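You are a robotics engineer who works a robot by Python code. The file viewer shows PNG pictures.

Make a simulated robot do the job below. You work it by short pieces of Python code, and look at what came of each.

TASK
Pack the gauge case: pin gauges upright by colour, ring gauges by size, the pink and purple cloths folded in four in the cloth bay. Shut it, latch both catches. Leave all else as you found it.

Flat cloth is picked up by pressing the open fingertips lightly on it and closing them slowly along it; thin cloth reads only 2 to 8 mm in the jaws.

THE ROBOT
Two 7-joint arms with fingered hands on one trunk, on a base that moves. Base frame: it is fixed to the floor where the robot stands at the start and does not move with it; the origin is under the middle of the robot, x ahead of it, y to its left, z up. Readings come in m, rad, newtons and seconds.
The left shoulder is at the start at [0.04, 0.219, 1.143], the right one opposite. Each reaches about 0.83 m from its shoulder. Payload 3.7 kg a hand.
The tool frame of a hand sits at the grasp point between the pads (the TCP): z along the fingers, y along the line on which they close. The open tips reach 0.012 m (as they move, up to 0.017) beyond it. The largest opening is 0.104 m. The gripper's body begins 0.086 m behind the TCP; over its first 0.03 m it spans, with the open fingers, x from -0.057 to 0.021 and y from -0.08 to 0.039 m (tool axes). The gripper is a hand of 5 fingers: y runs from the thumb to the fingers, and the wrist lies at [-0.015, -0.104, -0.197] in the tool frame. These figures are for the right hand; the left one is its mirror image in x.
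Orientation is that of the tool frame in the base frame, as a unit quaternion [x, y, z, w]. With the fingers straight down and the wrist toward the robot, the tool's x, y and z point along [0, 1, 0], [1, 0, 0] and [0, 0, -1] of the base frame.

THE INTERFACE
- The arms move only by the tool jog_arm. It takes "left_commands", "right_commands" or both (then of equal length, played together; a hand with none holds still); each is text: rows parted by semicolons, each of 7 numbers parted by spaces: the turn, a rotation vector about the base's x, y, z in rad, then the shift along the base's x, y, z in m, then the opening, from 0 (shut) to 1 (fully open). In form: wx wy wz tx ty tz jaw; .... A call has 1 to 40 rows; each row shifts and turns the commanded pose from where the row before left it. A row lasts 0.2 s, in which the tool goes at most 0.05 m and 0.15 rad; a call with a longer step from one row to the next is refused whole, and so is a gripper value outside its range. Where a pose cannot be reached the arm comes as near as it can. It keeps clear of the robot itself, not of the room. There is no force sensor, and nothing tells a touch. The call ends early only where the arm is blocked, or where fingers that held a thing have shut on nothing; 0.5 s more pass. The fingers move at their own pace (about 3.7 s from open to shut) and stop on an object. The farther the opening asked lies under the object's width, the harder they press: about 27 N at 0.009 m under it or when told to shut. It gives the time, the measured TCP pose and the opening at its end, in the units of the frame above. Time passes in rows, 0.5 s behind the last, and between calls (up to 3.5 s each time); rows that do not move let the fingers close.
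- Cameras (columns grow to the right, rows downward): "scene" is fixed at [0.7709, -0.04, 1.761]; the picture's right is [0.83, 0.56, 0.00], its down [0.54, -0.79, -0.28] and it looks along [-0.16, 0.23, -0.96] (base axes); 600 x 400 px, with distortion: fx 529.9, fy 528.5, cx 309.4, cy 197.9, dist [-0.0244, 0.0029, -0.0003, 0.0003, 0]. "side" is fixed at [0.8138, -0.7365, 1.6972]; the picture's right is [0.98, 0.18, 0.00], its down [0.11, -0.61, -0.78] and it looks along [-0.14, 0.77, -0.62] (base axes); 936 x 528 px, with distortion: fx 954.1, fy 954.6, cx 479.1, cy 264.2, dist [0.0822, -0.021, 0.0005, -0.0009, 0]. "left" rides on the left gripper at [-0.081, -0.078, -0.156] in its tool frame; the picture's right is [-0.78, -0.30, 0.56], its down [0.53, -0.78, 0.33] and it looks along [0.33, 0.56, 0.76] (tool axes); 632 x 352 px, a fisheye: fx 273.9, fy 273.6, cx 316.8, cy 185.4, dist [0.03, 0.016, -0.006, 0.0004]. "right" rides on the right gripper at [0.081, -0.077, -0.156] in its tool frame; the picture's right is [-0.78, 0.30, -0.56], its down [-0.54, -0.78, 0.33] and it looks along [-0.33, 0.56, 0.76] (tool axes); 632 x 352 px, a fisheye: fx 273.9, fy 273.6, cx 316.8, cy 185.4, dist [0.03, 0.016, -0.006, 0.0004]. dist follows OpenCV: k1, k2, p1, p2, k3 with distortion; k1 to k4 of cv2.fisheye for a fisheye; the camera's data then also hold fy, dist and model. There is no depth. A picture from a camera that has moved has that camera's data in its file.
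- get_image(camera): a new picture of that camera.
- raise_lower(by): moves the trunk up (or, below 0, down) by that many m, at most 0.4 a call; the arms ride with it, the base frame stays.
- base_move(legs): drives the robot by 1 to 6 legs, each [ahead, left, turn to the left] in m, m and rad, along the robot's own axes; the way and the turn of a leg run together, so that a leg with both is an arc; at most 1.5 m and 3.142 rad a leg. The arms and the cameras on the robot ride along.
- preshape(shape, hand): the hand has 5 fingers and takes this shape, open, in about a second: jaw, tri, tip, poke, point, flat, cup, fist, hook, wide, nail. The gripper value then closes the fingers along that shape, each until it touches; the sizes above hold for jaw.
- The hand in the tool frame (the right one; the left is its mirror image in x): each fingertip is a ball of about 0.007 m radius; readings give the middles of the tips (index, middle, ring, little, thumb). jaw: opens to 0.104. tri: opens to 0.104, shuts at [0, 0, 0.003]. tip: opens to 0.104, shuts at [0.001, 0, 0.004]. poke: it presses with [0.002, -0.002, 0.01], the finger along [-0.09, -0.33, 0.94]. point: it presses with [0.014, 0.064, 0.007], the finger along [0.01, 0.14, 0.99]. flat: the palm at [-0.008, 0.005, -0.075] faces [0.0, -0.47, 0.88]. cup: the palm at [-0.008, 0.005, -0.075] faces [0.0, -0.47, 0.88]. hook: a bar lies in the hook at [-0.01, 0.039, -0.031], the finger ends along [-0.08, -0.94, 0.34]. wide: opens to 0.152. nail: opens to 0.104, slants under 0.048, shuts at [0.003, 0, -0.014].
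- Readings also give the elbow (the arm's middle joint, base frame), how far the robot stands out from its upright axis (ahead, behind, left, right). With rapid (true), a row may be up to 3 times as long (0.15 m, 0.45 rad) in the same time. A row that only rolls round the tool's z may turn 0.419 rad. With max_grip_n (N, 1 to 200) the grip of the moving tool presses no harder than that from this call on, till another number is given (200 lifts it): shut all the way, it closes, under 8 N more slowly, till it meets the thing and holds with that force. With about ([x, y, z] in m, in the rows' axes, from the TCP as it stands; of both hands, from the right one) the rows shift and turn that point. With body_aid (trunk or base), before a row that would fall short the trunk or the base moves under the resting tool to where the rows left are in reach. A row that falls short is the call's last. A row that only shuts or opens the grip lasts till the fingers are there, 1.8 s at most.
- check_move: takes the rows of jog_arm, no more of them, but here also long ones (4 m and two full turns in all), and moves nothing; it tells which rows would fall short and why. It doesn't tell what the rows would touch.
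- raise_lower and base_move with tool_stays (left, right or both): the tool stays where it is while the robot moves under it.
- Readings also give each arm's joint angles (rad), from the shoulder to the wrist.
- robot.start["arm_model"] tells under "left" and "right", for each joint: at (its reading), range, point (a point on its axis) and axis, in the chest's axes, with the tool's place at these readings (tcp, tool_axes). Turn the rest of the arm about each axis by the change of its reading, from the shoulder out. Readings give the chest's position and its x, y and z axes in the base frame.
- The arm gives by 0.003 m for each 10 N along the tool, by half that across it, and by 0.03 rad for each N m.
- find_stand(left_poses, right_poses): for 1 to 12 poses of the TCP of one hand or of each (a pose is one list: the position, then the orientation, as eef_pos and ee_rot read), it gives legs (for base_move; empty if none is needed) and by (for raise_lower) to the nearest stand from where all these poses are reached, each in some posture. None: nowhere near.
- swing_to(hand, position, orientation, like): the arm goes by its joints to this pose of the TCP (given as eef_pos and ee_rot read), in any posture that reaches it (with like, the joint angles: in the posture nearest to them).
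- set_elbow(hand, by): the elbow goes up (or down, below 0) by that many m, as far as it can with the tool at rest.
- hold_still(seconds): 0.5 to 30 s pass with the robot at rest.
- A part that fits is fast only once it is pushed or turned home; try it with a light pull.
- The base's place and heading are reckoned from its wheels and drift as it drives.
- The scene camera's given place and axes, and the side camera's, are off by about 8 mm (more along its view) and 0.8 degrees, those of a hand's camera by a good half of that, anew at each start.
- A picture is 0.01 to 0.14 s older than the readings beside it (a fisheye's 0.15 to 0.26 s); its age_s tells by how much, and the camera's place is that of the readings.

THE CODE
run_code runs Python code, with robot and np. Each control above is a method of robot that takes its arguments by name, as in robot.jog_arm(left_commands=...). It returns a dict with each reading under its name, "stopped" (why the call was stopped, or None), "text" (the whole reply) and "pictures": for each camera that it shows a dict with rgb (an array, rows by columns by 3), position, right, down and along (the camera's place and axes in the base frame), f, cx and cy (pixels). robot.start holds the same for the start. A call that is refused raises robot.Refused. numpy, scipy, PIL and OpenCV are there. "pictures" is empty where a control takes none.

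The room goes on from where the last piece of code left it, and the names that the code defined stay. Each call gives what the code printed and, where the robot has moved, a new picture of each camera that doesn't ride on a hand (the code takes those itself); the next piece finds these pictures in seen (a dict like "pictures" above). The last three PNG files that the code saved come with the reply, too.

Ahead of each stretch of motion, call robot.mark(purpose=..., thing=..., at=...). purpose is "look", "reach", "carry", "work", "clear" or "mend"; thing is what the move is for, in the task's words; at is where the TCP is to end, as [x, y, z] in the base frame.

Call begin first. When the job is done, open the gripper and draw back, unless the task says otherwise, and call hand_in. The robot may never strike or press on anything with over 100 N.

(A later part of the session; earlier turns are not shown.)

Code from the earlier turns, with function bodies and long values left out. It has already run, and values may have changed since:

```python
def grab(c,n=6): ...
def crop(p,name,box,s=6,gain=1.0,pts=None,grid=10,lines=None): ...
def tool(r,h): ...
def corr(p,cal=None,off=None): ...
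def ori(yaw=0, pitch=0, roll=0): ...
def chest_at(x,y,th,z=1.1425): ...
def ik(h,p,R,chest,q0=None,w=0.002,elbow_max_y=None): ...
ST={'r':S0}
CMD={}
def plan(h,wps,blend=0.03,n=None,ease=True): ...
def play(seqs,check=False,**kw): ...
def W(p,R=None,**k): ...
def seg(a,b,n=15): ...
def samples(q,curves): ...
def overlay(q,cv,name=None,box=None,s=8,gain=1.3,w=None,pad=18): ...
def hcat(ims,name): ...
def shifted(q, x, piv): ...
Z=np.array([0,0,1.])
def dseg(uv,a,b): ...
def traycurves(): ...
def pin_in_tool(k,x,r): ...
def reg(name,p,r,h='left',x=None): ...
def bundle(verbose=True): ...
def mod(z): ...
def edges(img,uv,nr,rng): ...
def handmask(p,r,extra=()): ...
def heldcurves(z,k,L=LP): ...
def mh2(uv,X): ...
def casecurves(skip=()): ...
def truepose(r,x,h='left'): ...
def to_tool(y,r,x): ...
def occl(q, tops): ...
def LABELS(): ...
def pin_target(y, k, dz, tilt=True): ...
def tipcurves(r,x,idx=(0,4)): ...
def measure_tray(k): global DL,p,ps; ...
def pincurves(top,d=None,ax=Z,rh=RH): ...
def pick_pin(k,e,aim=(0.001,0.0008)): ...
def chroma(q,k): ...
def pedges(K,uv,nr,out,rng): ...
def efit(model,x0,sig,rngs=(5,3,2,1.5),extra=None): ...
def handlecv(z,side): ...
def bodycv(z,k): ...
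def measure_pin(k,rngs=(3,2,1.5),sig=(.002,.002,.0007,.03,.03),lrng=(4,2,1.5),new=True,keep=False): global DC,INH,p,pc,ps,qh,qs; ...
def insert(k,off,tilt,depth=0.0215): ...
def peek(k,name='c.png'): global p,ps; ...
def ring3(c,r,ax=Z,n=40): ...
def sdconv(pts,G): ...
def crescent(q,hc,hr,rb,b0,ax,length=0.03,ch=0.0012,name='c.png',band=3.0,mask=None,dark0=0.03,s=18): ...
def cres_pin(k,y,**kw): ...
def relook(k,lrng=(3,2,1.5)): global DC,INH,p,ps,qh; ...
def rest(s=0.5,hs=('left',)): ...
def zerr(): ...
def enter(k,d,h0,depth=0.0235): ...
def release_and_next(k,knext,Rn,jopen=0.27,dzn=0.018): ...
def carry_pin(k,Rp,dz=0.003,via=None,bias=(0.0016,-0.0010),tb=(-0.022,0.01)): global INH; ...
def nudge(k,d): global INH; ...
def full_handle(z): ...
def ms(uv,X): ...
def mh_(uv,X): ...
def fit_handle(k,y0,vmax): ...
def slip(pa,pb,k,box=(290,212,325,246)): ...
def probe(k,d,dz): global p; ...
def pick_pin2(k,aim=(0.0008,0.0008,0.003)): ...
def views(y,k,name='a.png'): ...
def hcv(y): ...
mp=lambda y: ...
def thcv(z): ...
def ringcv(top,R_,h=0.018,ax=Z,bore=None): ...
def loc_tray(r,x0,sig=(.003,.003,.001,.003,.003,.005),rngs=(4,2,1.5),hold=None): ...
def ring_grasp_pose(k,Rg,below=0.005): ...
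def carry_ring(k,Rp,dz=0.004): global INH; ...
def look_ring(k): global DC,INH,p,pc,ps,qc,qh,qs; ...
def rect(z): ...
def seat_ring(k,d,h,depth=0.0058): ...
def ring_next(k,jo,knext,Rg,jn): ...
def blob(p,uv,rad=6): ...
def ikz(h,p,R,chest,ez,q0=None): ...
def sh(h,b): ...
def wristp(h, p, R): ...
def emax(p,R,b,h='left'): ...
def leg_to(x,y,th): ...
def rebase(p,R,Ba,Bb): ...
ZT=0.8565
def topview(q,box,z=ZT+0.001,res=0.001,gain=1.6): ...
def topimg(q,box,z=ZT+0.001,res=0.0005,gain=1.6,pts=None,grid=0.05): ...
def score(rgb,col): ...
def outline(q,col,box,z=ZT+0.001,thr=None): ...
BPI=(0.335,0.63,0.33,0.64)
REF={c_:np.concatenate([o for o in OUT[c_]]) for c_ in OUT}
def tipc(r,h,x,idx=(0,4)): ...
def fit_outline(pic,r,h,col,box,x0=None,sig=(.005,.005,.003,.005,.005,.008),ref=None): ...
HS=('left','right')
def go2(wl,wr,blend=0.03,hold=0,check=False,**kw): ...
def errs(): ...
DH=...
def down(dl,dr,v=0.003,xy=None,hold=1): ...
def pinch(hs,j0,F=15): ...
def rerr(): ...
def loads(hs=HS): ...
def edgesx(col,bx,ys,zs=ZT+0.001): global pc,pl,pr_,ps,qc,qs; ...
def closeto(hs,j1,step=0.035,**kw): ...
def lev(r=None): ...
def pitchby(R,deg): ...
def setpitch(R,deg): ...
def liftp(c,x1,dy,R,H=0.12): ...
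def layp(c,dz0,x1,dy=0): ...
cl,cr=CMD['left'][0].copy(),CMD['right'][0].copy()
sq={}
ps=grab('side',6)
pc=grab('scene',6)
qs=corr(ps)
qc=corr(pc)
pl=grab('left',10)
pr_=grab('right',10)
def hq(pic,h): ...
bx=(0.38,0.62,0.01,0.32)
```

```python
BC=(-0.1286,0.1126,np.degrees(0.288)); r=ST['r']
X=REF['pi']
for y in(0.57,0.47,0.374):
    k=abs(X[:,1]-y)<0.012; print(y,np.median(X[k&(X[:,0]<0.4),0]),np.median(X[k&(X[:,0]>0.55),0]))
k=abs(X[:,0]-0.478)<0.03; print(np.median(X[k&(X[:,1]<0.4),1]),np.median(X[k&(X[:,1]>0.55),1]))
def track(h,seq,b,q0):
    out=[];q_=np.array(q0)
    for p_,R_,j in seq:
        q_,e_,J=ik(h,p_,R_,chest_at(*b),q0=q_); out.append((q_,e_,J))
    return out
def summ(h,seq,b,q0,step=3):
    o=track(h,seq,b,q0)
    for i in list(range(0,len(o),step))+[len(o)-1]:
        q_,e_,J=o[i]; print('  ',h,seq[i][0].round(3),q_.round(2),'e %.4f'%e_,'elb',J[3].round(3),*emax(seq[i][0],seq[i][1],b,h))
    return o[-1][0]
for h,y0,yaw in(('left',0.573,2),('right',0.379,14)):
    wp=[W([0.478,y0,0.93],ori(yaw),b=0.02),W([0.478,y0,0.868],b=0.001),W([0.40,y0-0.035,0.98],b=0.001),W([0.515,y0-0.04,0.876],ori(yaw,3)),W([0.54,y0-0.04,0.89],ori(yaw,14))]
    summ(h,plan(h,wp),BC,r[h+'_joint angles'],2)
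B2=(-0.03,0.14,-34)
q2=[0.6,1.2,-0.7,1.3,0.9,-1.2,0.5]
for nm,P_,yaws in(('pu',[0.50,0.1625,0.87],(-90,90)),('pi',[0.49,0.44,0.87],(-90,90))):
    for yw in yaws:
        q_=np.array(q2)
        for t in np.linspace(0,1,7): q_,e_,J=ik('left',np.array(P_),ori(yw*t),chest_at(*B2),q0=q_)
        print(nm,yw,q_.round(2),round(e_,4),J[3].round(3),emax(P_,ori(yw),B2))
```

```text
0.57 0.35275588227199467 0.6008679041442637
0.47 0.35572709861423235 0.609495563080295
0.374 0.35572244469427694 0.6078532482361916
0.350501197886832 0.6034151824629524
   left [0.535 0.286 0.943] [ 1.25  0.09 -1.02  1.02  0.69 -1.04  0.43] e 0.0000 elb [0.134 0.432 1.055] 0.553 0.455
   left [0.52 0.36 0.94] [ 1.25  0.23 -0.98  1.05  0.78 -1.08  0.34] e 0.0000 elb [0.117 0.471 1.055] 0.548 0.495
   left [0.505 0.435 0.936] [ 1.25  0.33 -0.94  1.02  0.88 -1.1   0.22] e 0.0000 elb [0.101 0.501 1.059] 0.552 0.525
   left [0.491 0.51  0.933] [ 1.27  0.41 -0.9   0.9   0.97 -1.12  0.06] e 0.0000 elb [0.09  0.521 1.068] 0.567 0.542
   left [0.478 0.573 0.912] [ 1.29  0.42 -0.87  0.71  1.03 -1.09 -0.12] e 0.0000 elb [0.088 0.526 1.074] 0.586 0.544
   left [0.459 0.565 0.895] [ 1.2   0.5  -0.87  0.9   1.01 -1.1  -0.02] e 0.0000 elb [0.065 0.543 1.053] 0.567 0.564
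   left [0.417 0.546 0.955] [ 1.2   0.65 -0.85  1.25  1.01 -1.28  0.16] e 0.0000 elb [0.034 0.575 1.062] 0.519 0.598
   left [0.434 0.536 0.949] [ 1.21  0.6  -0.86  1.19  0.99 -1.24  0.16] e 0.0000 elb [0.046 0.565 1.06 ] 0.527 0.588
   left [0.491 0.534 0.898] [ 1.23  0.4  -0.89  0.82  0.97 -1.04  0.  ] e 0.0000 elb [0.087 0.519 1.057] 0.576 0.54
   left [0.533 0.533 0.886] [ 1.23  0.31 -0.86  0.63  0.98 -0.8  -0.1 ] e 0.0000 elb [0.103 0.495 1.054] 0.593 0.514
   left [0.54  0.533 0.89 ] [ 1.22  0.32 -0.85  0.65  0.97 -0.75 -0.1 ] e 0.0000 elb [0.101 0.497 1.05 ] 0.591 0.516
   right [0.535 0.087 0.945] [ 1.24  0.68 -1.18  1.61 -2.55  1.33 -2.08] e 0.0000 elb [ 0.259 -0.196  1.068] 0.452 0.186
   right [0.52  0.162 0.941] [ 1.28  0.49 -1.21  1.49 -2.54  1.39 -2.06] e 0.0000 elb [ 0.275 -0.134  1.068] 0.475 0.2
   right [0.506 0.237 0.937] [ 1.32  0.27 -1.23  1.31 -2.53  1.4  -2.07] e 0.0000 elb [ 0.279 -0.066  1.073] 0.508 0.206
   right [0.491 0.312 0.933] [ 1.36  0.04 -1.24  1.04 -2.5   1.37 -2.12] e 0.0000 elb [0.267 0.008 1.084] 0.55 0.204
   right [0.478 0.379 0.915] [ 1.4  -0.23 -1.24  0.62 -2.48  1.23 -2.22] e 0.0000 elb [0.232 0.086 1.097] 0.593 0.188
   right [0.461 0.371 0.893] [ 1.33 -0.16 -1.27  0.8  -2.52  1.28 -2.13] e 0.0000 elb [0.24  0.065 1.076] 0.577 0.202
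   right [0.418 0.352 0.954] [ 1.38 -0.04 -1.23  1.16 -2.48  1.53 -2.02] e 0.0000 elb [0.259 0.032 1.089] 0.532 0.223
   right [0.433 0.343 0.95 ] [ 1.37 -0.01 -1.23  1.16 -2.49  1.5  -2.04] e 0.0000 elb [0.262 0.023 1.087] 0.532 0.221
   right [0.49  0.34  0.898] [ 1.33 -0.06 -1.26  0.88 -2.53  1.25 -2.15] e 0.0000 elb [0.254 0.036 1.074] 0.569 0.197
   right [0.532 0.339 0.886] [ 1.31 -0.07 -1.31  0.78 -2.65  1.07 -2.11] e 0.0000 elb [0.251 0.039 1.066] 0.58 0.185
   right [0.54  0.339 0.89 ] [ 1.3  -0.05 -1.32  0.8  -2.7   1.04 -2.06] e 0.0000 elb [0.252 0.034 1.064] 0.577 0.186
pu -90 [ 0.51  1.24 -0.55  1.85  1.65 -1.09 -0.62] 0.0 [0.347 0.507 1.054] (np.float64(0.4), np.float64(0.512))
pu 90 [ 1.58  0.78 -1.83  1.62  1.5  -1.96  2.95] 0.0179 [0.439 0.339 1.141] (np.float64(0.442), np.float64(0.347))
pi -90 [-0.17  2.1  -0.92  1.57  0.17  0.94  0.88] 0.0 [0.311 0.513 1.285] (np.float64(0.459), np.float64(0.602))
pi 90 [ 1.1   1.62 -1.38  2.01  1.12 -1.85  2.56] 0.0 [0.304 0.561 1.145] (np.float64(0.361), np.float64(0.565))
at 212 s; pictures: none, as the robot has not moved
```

```python
G={'left':(np.array([0.480,0.570,0.876]),ori(2,-0.15,0)),'right':(np.array([0.483,0.374,0.876]),ori(14,-0.25,0))}
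WP={h:[W(G[h][0]-DH[h][:3]+Z*0.045,G[h][1],v=0.04,b=0.035,j=0.5),W(G[h][0]-DH[h][:3],v=0.015)] for h in HS}
t=go2(WP['left'],WP['right'],check=True)
if 'every row is in reach' in t:
    robot.mark(purpose='reach',thing='pink cloth',at=[0.479,0.573,0.867])
    r=go2(WP['left'],WP['right'],hold=2)
    ps=grab('side',8); qs=corr(ps); pl=grab('left',4); pr_=grab('right',4)
    try: DH={'left':fit_outline(pl,r,'left','pi',BPI,DH['left'],sig=(.003,.003,.002,.003,.003,.005)),'right':fit_outline(pr_,r,'right','pi',BPI,DH['right'],sig=(.003,.003,.002,.003,.003,.005))}
    except Exception as e: print(e)
    lev()
    hcat([crop(x_,None,(0,0,632,352),1.5,1.4) for x_ in(pl,pr_)],'c.png')
    hcat([overlay(qs,tipc(r,h,DH[h],(0,4) if h=='left' else (2,4)),None,None,9,1.8,pad=14) for h in HS],'a.png')
```

```text
check: every row is in reach
left fingertips at the last pose, as now bent (base frame): [[0.515, 0.565, 0.87], [0.515, 0.582, 0.87], [0.471, 0.598, 0.929], [0.469, 0.61, 0.936], [0.442, 0.572, 0.871]]
right fingertips at the last pose, as now bent (base frame): [[0.513, 0.394, 0.872], [0.518, 0.377, 0.872], [0.522, 0.361, 0.875], [0.527, 0.347, 0.888], [0.444, 0.37, 0.874]]
t 216.1 stop None base [-0.1285, 0.1126, 0.288]
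 left [0.4795 0.5723 0.8751] w 0.0513 elbow [0.084, 0.5259, 1.0579] err [ 0.6 -0.7  0.3] 0.005
 right [0.4807 0.3782 0.8766] w 0.0516 elbow [0.2391, 0.0791, 1.1] err [ 0.4 -0.9 -0.2] 0.004
left offset [ 3.  -4.1  0.3 -2.1 -1.4 -3.6] sd [1.  0.5 0.6 2.8 2.9 4.1] n 214 med 0.0005
right offset [ 6.8 -4.1 -0.  -2.7 -3.7 -7.6] sd [0.6 0.5 0.5 2.8 2.8 4.3] n 224 med 0.0003
left told pitch -0.25 roll -0.24 true pitch -0.17 centres over table [14.5 15.  73.6 16. ] xy [[0.516, 0.5613], [0.5151, 0.5773], [0.4482, 0.567]]
right told pitch -0.32 roll 0.04 true pitch -0.16 centres over table [16.5 15.6 19.1 17.1] xy [[0.5184, 0.3875], [0.5226, 0.3711], [0.4546, 0.366]]
at 216 s; pictures: scene, side, c.png, a.png
```

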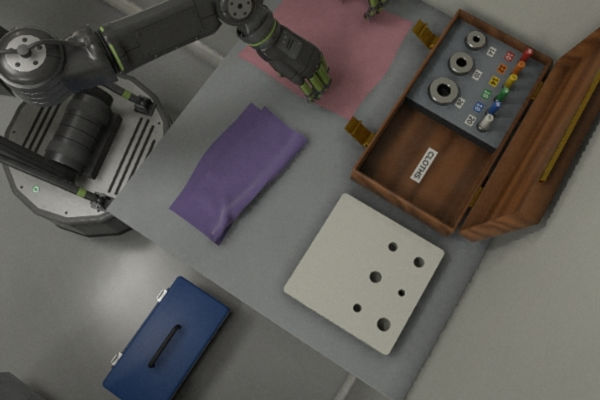

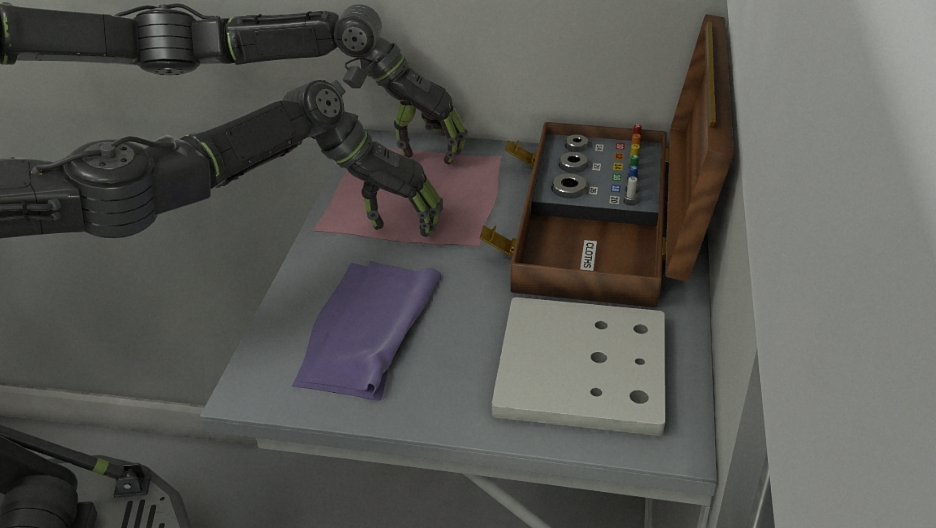

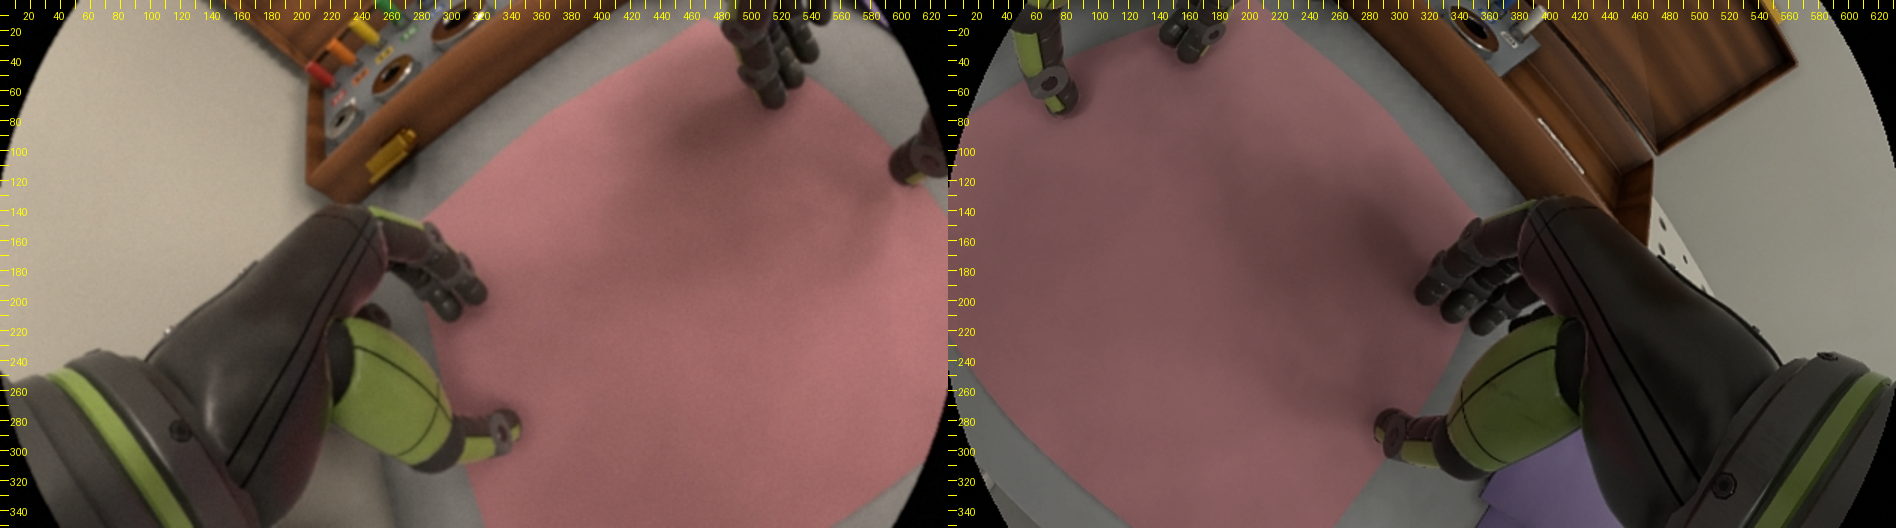

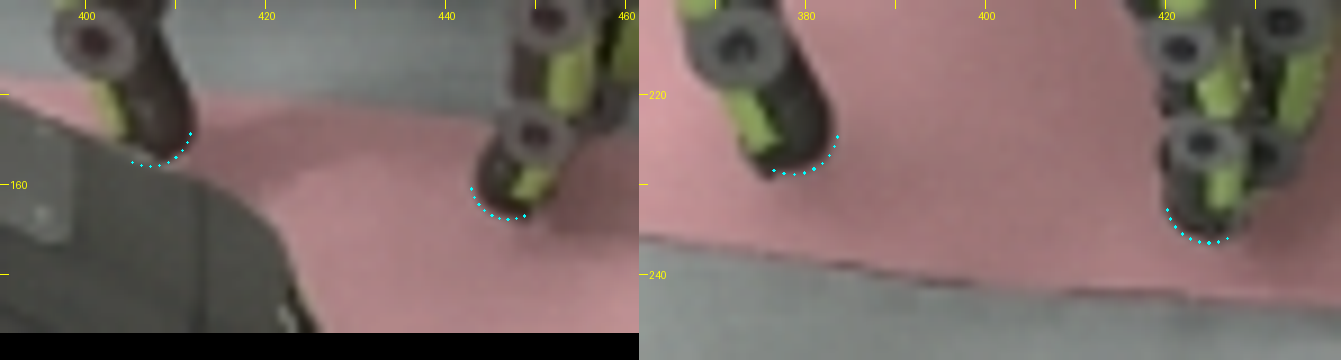

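```python
E0=errs(); RE0=rerr()
r=down(0.0082,0.0092,xy={'left':np.array([-0.002,0.001]),'right':np.array([-0.0035,0.001])}); loads(); lev()
YP=[0.57,0.47,0.375]
e0=edgesx('pi',(0.335,0.6125,0.33,0.64),YP); print(e0.round(4).tolist())
```

```text
t 217.7 stop None base [-0.1285, 0.1126, 0.288]
 left [0.4778 0.5737 0.8677] w 0.0514 elbow [0.0831, 0.5268, 1.0539] err [ 0.9 -0.3  1.1] 0.004
 right [0.4768 0.3798 0.8681] w 0.0516 elbow [0.238, 0.081, 1.0952] err [-0.  -0.3  0.5] 0.004
load mm {'left': [0.3, 0.4, 0.8], 'right': [-0.4, 0.6, 0.7]}
   left load mm [0.3 0.4 0.8] tool rot mrad [-4.3  1.3 -0. ] tips [[-0.0079, 0.0333, 0.0044], [0.0081, 0.0329, 0.0038], [-0.0002, -0.0343, 0.0031]]
   right load mm [-0.4  0.6  0.7] tool rot mrad [0. 0. 0.] tips [[0.0056, 0.0332, 0.0035], [-0.0113, 0.0334, 0.0044], [-0.0001, -0.0338, 0.0031]]
left told pitch -0.00 roll -0.16 true pitch 0.07 centres over table [ 7.2  7.8 66.2  8.4] xy [[0.5143, 0.5627], [0.5135, 0.5787], [0.4465, 0.5684]]
right told pitch -0.32 roll 0.04 true pitch -0.16 centres over table [ 8.   7.1 10.6  8.6] xy [[0.5145, 0.3891], [0.5187, 0.3727], [0.4507, 0.3676]]
[[nan, 0.5205], [0.3555, 0.6093], [0.3554, 0.6059]]
at 218 s; pictures: scene, side
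```

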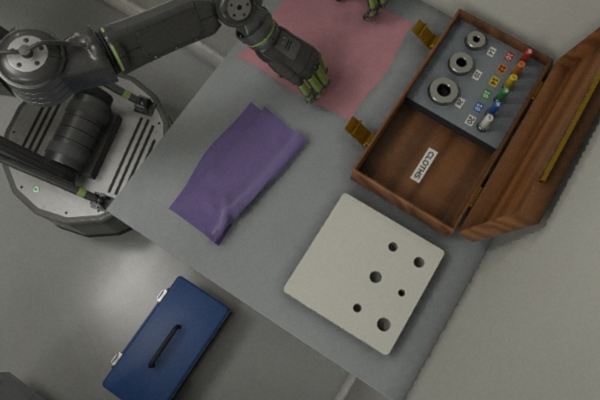

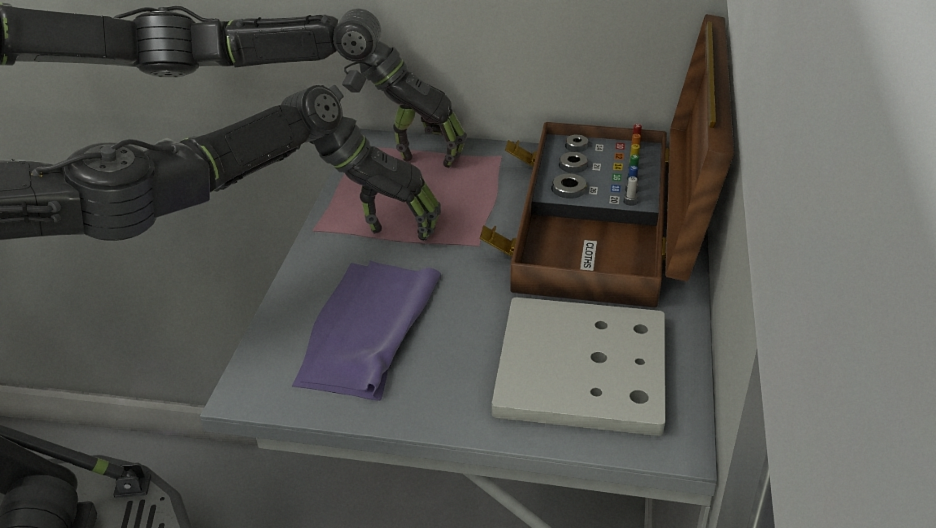

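```python
def edges2(col,bx,ys,xm=(0.44,0.53)):
    global ps,pc,pl,pr_,qs,qc
    ps=grab('side',6); pc=grab('scene',4); pl=grab('left',4); pr_=grab('right',4); qs=corr(ps); qc=corr(pc)
    L=[]
    for q_ in(qs,qc,hq(pl,'left'),hq(pr_,'right')):
        try: L.append(outline(q_,col,bx)[0])
        except Exception: pass
    X=np.concatenate(L); o=[]
    for y in ys:
        k=abs(X[:,1]-y)<0.008; a=X[k&(X[:,0]<xm[0]),0]; b=X[k&(X[:,0]>xm[1]),0]
        o.append([np.median(a) if len(a) else np.nan,np.median(b) if len(b) else np.nan])
    return np.array(o)
BP2=(0.335,0.615,0.33,0.64)
e0=np.array([[0.3528,0.6009],[0.3557,0.6095],[0.3557,0.6065]])
robot.mark(purpose='work',thing='pink cloth',at=[0.477,0.574,0.867])
sq={}
for h,p0 in(('left',-0.2),('right',-0.25)):
    c_,R_=CMD[h]; z=c_-Z*0.0007
    sq[h]=[(z,setpitch(R_,p0),0.5)]+[(z,setpitch(R_,p0+dp),j) for j,dp in((0.46,0),(0.42,0.05),(0.38,0.1),(0.34,0.2))]
r=play(sq); loads(); lev()
e1=edges2('pi',BP2,YP); print(((e1-e0)*1000).round(1).tolist())
crop(ps,'a.png',(300,120,520,260),6,1.7); hcat([crop(x_,None,(0,0,632,352),1.5,1.5) for x_ in(pl,pr_)],'c.png')
```

```text
t 220.0 stop None base [-0.1285, 0.1126, 0.288]
 left [0.4775 0.5729 0.8662] w 0.0300 elbow [0.0819, 0.5269, 1.0529] err [ 0.6 -1.1  0.3] 0.006
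 right [0.4766 0.3803 0.8663] w 0.0302 elbow [0.238, 0.081, 1.0952] err [-0.2  0.2 -0.6] 0.006
   left load mm [ 0.  -0.4  0. ] tool rot mrad [ 1.2 -1.4 -0. ] tips [[-0.0077, 0.0164, 0.0024], [0.009, 0.0193, 0.002], [-0.0002, -0.0102, 0.0003]]
   right load mm [-0.6  1.1 -0.4] tool rot mrad [3.5 0.  0. ] tips [[0.0064, 0.0168, 0.0019], [-0.0114, 0.021, 0.0024], [0.0015, -0.008, -0.0021]]
left told pitch -0.17 roll -0.32 true pitch -0.09 centres over table [ 7.7  7.9 69.   9.8] xy [[0.4971, 0.5616], [0.4995, 0.5784], [0.4703, 0.5683]]
right told pitch -0.32 roll 0.04 true pitch -0.16 centres over table [ 7.8  7.3 10.  11.9] xy [[0.4981, 0.3864], [0.5065, 0.3701], [0.4752, 0.3758]]
[[nan, -19.5], [10.3, -17.8], [11.5, -18.8]]
at 220 s; pictures: scene, side, a.png, c.png
```

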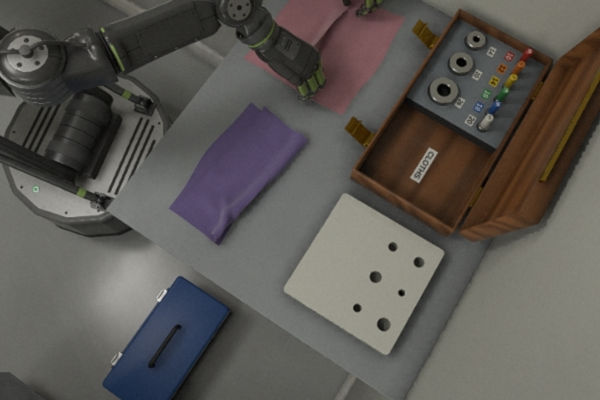

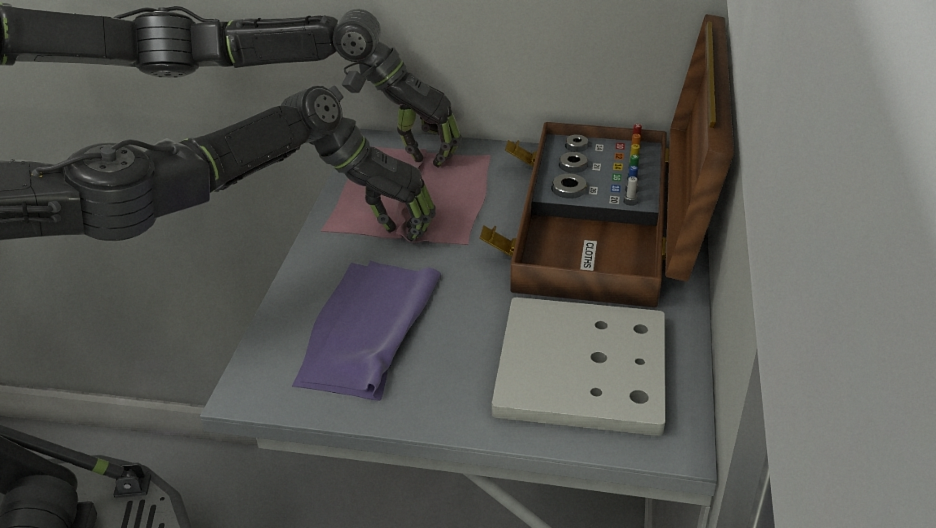

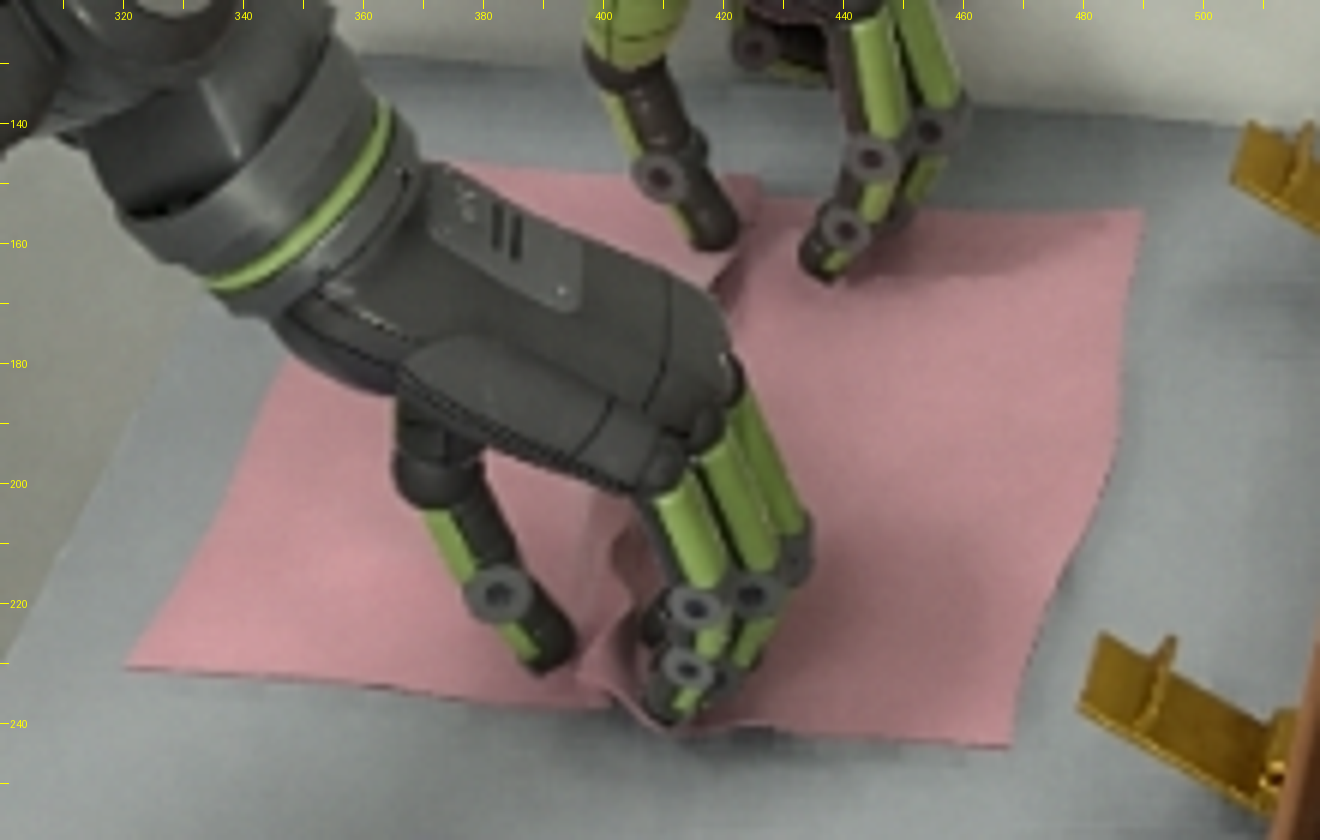

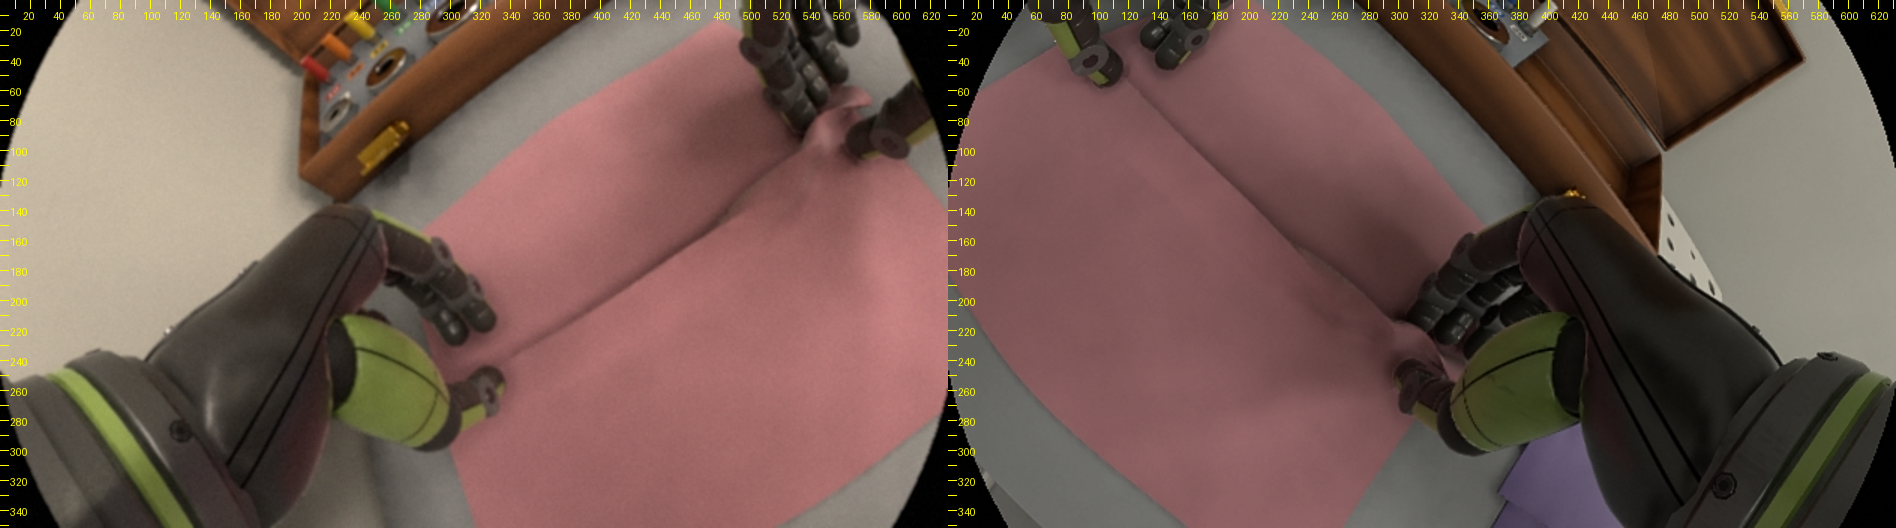

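```python
pl=grab('left',10); pr_=grab('right',10); ps=grab('side',12)
hcat([crop(pr_,None,(55,5,185,115),7,2.4),crop(pl,None,(490,30,620,140),7,2.0)],'a.png')
hcat([crop(pl,None,(270,180,400,300),6.5,1.8),crop(pr_,None,(240,170,370,290),6.5,2.4)],'b.png')
hcat([crop(ps,None,(395,135,460,185),13,1.9),crop(ps,None,(370,200,435,250),13,1.9)],'c.png')
```

```text
at 220 s; pictures: a.png, b.png, c.png
```

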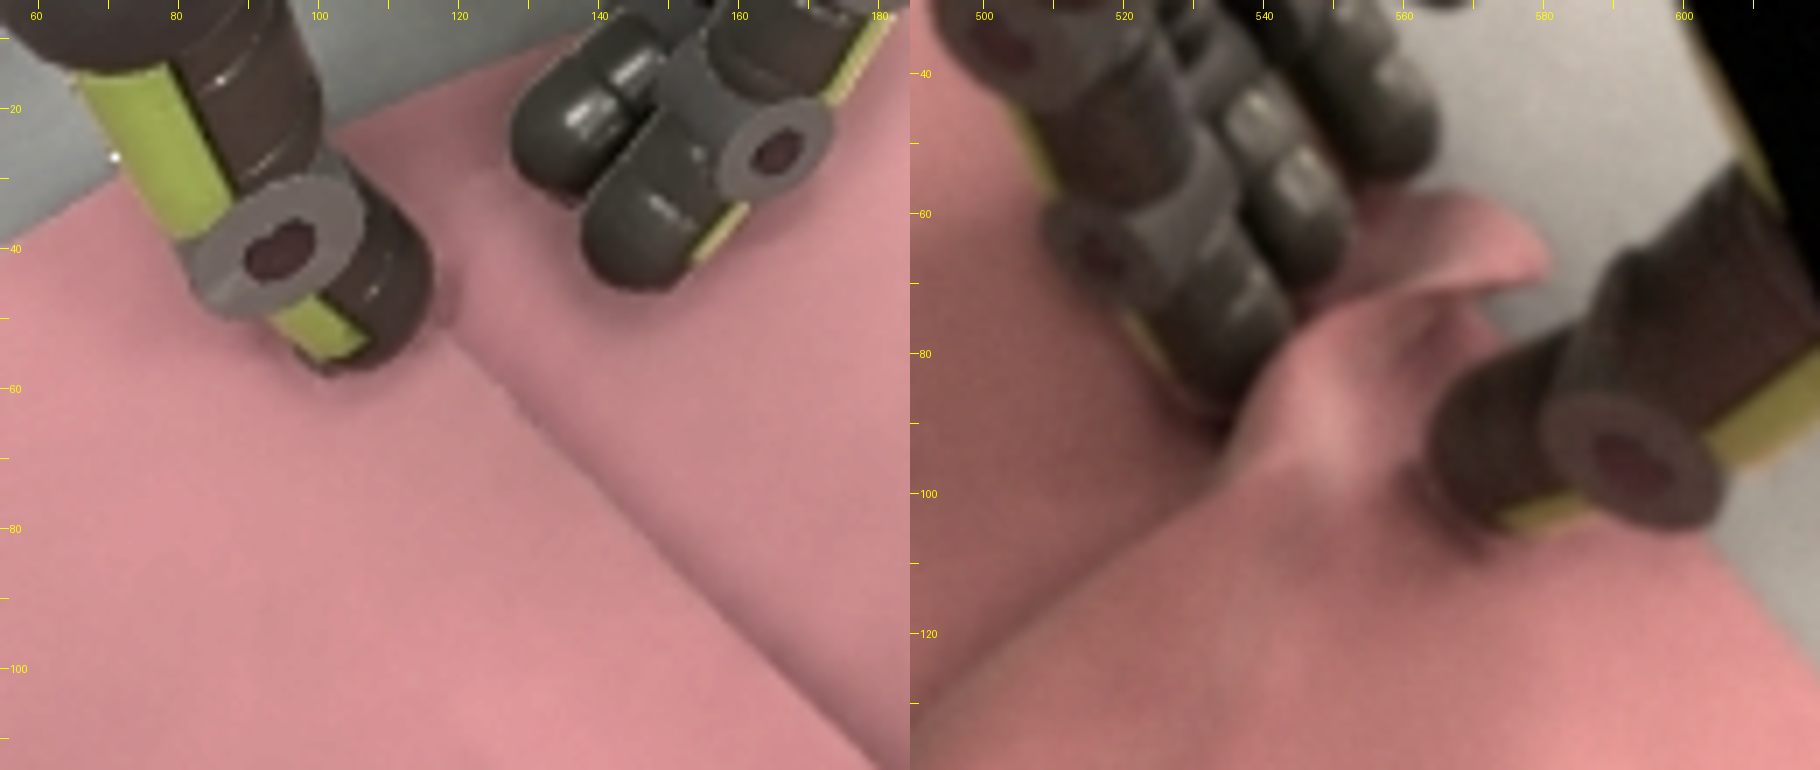

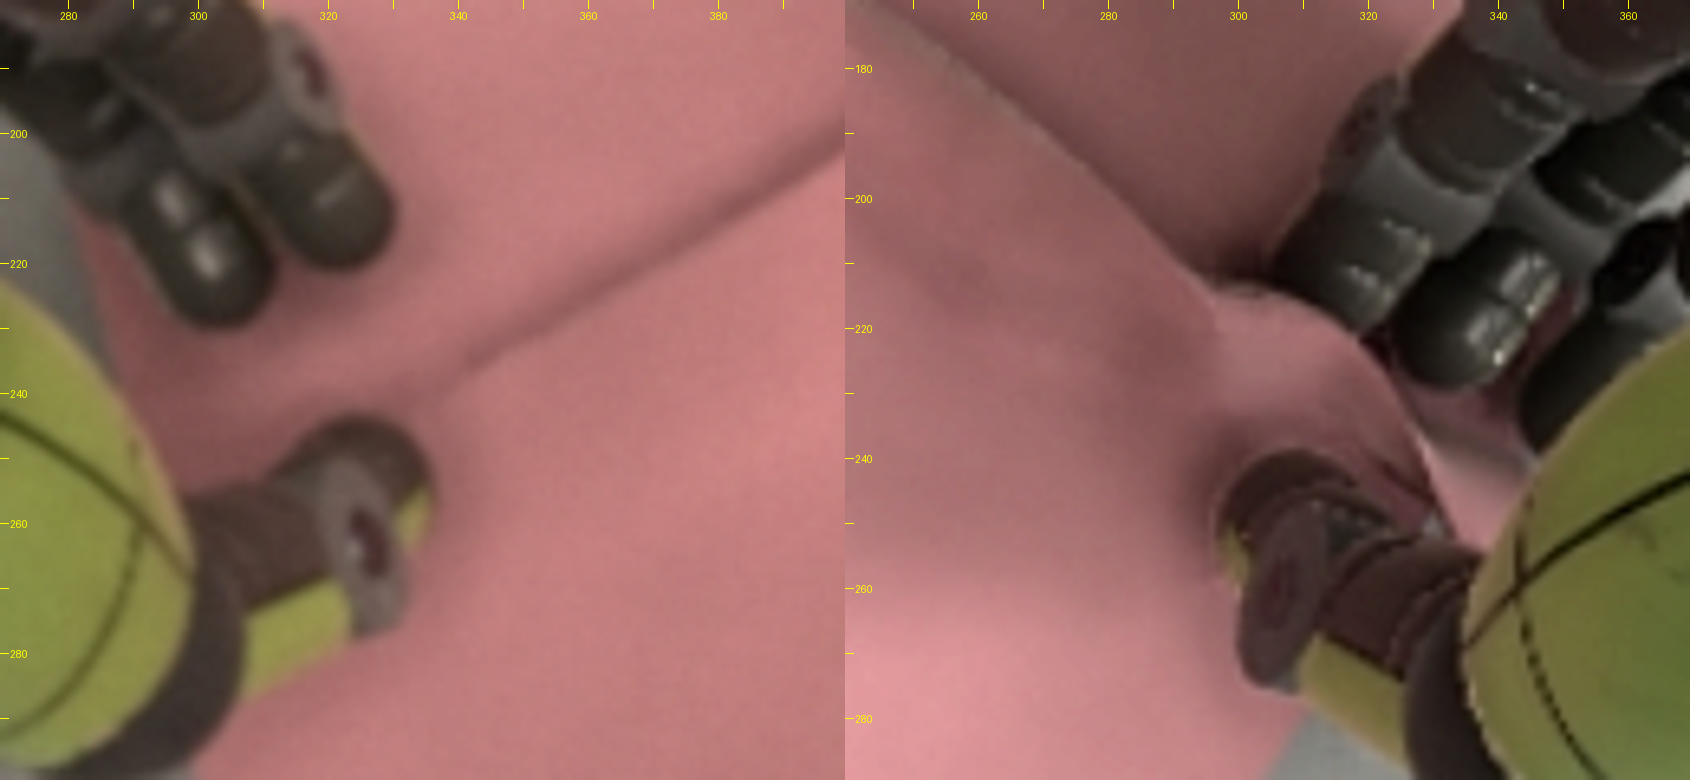

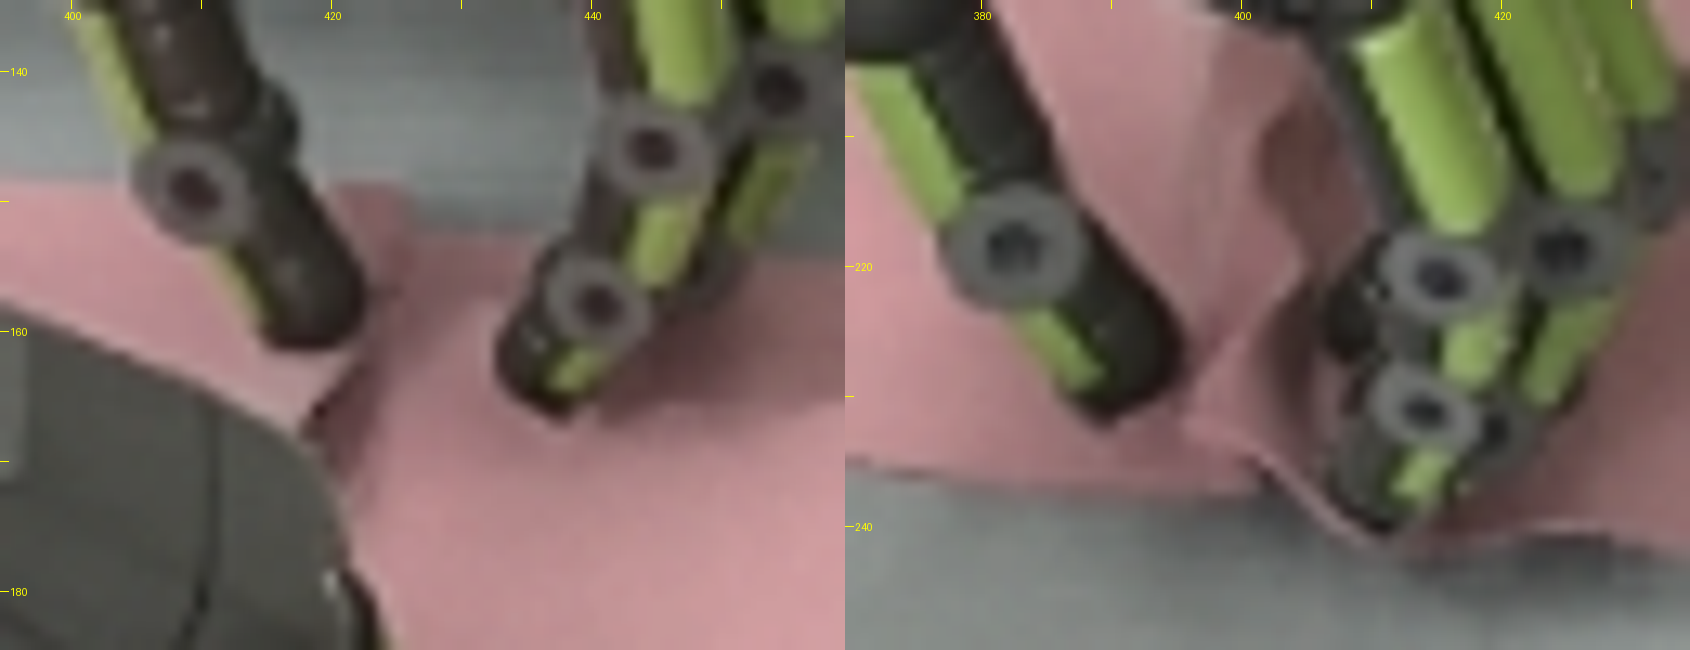

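```python
robot.mark(purpose='mend',thing='pink cloth',at=[0.470,0.573,0.867])
cl,Rl=CMD['left']; cr,Rr=CMD['right']; cl=cl.copy(); cr=cr.copy()
Rr4=setpitch(Rr,4.0); cr2=cr-Z*0.0012; Rl0=setpitch(Rl,0.0); L1=cl+[-0.007,0,0.007]
r=play({'left':[(cl+Z*0.006,Rl0,0.34),(L1,Rl0,0.72),(L1,Rl0,0.72),(L1-Z*0.0035,Rl0,0.72),(L1-Z*0.0072,Rl0,0.72),(L1-Z*0.0072,Rl0,0.72)],
        'right':[(cr2,Rr4,0.34),(cr2,Rr4,0.0),(cr2,Rr4,0.0),(cr2,Rr4,0.0),(cr2,Rr4,0.0),(cr2,Rr4,0.0)]},max_grip_n=15); loads(); lev()
e2=edges2('pi',BP2,YP); print(((e2-e0)*1000).round(1).tolist())
crop(ps,'a.png',(300,120,520,260),6,1.7); hcat([crop(x_,None,(0,0,632,352),1.5,1.5) for x_ in(pl,pr_)],'c.png')
```

```text
t 222.0 stop None base [-0.1285, 0.1126, 0.288]
 left [0.4696 0.5737 0.8671] w 0.0721 elbow [0.0739, 0.5351, 1.047] err [-0.3 -0.3  1.4] 0.005
 right [0.477  0.3806 0.8697] w 0.0000 elbow [0.244, 0.069, 1.093] err [0.2 0.5 4. ] 0.005
   left load mm [-0.9  0.4  1.1] tool rot mrad [-3.  -0.1 -0. ] tips [[-0.0086, 0.0435, 0.0037], [0.0088, 0.0452, 0.0027], [-0.0003, -0.0458, 0.0026]]
   right load mm [-0.2  1.4  4.2] tool rot mrad [1.4 1.2 0.1] tips [[0.0064, 0.0069, 0.006], [-0.012, 0.0048, 0.0065], [-0.0007, -0.0077, 0.0043]]
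left told pitch 0.08 roll -0.24 true pitch 0.15 centres over table [ 7.4  8.3 66.3  8.2] xy [[0.5164, 0.5623], [0.5175, 0.5798], [0.4269, 0.5679]]
right told pitch 3.85 roll 0.09 true pitch 4.01 centres over table [ 7.6  7.  13.3  8.3] xy [[0.4893, 0.3845], [0.4917, 0.3661], [0.4768, 0.3741]]
[[72.9, -19.3], [9.1, -22.3], [21.4, -29.5]]
at 223 s; pictures: scene, side, a.png, c.png
```

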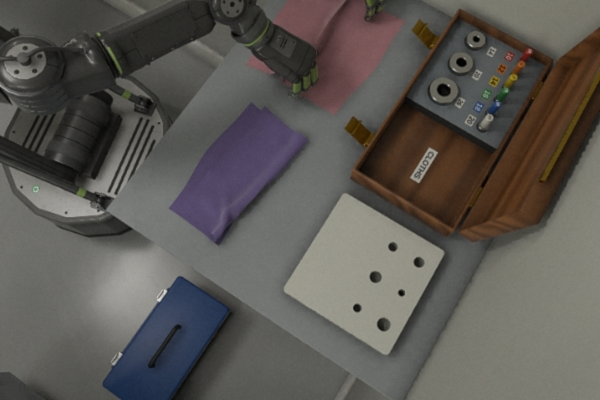

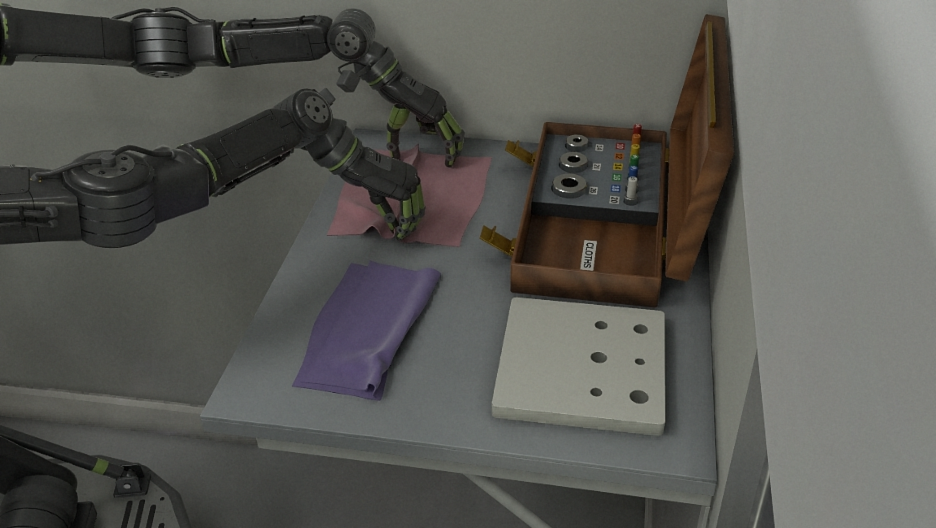

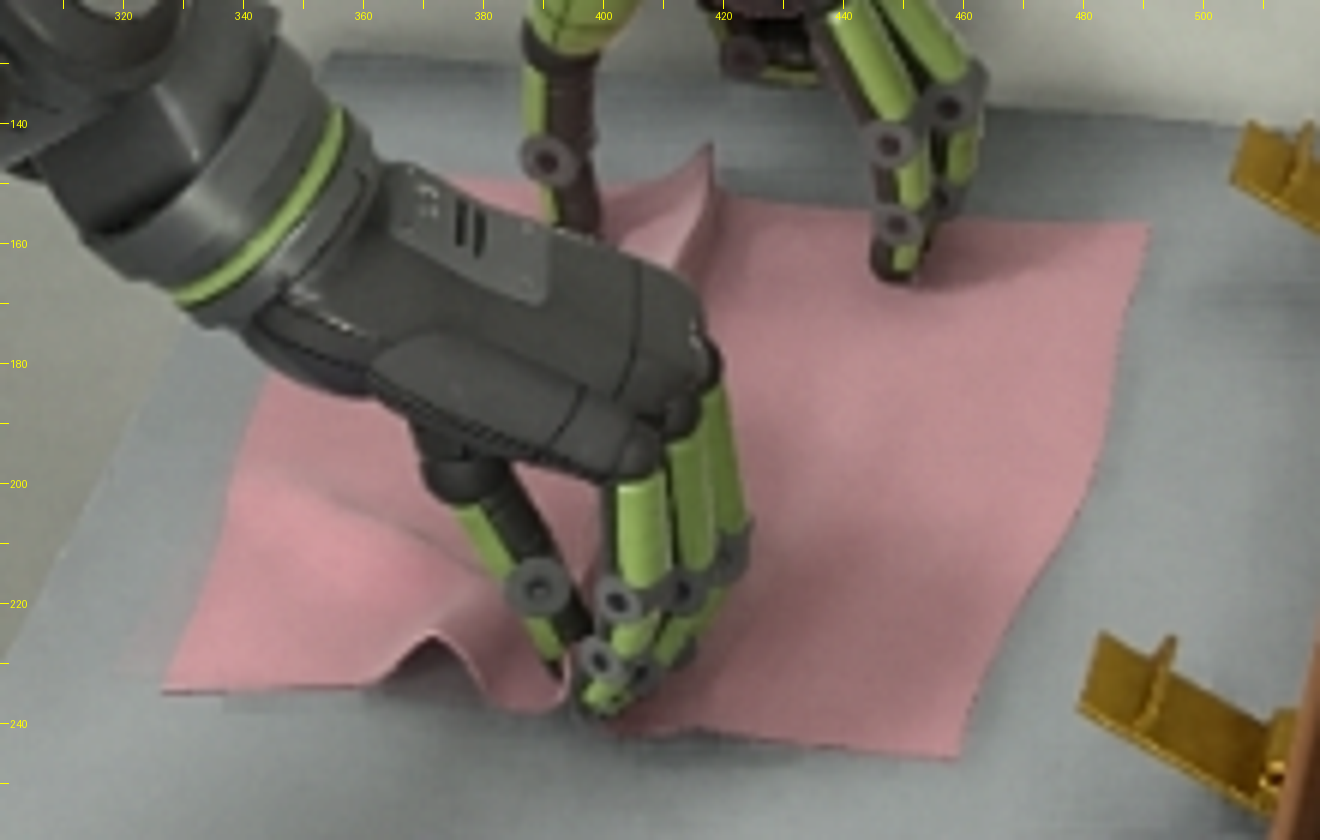

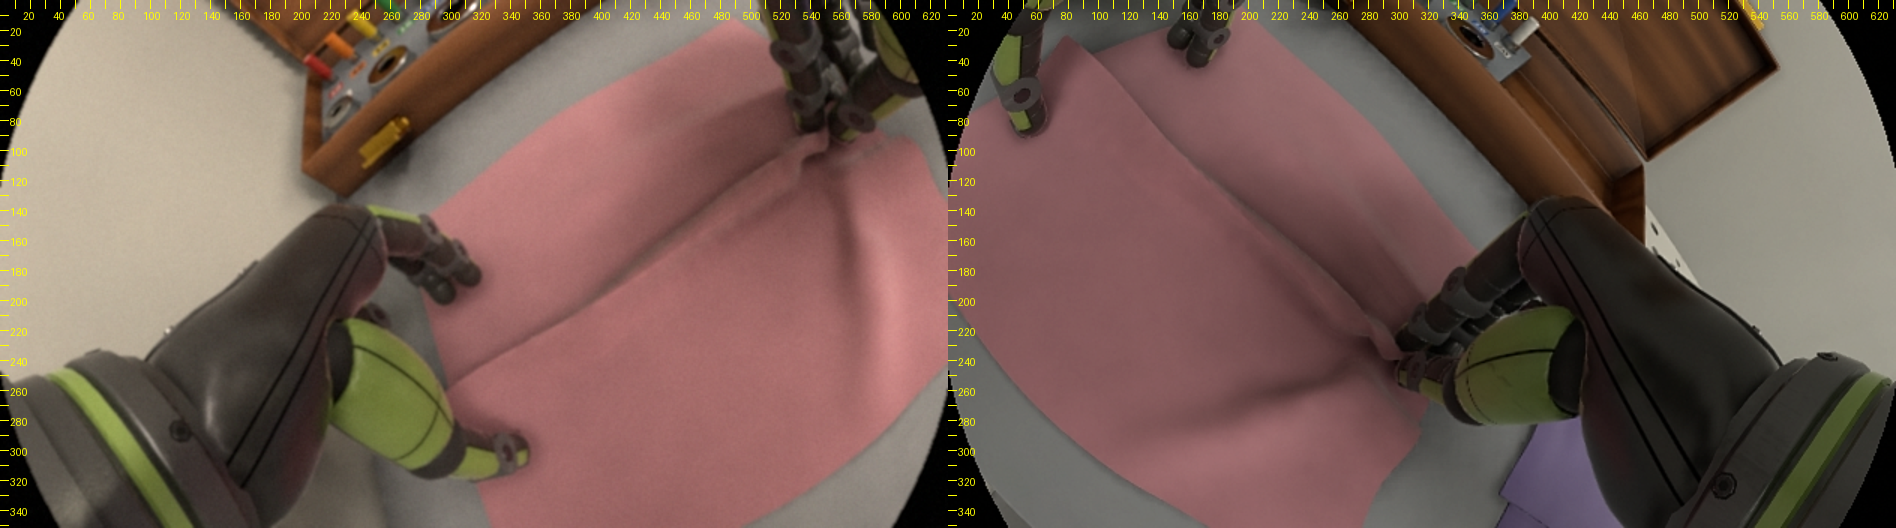

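```python
robot.mark(purpose='work',thing='pink cloth',at=[0.470,0.573,0.867])
cl,Rl=CMD['left']; cr,Rr=CMD['right']; cl=cl.copy(); cr=cr.copy()
js=((0.68,-0.15),(0.64,-0.1),(0.60,-0.1),(0.56,0),(0.52,0.05),(0.48,0.15),(0.44,0.3))
r=play({'left':[(cl-Z*0.0002,setpitch(Rl,pp),j) for j,pp in js],'right':[(cr+Z*0.0035,Rr,0.0)]*len(js)}); loads(); lev()
e3=edges2('pi',BP2,YP); print(((e3-e0)*1000).round(1).tolist())
crop(ps,'a.png',(300,120,520,260),6,1.7); hcat([crop(x_,None,(0,0,632,352),1.5,1.5) for x_ in(pl,pr_)],'c.png')
```

```text
t 225.6 stop None base [-0.1285, 0.1126, 0.288]
 left [0.4705 0.5734 0.8678] w 0.0413 elbow [0.0719, 0.5359, 1.0461] err [ 0.6 -0.6  2.3] 0.008
 right [0.4765 0.3795 0.8694] w 0.0000 elbow [0.245, 0.0679, 1.093] err [-0.3 -0.6  0.2] 0.009
   left load mm [0.  0.1 2. ] tool rot mrad [-7.7  1.1  2.8] tips [[-0.0084, 0.0301, 0.0039], [0.0094, 0.0284, 0.004], [-0.0006, -0.0272, 0.0027]]
   right load mm [-0.7  0.3  0.4] tool rot mrad [ 6.1 -2.5 -0.1] tips [[0.0045, 0.0065, 0.0044], [-0.0113, 0.0043, 0.0047], [-0.0011, -0.0065, 0.0045]]
left told pitch 0.65 roll -0.17 true pitch 0.72 centres over table [ 8.2  8.  68.4  8.6] xy [[0.5039, 0.5617], [0.5017, 0.5795], [0.4464, 0.568]]
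right told pitch 3.58 roll -0.12 true pitch 3.74 centres over table [ 8.9  8.5 13.1  7.9] xy [[0.4888, 0.3814], [0.4904, 0.3655], [0.4775, 0.3728]]
[[85.9, -33.7], [16.4, -29.8], [19.4, -29.8]]
at 226 s; pictures: scene, side, a.png, c.png
```

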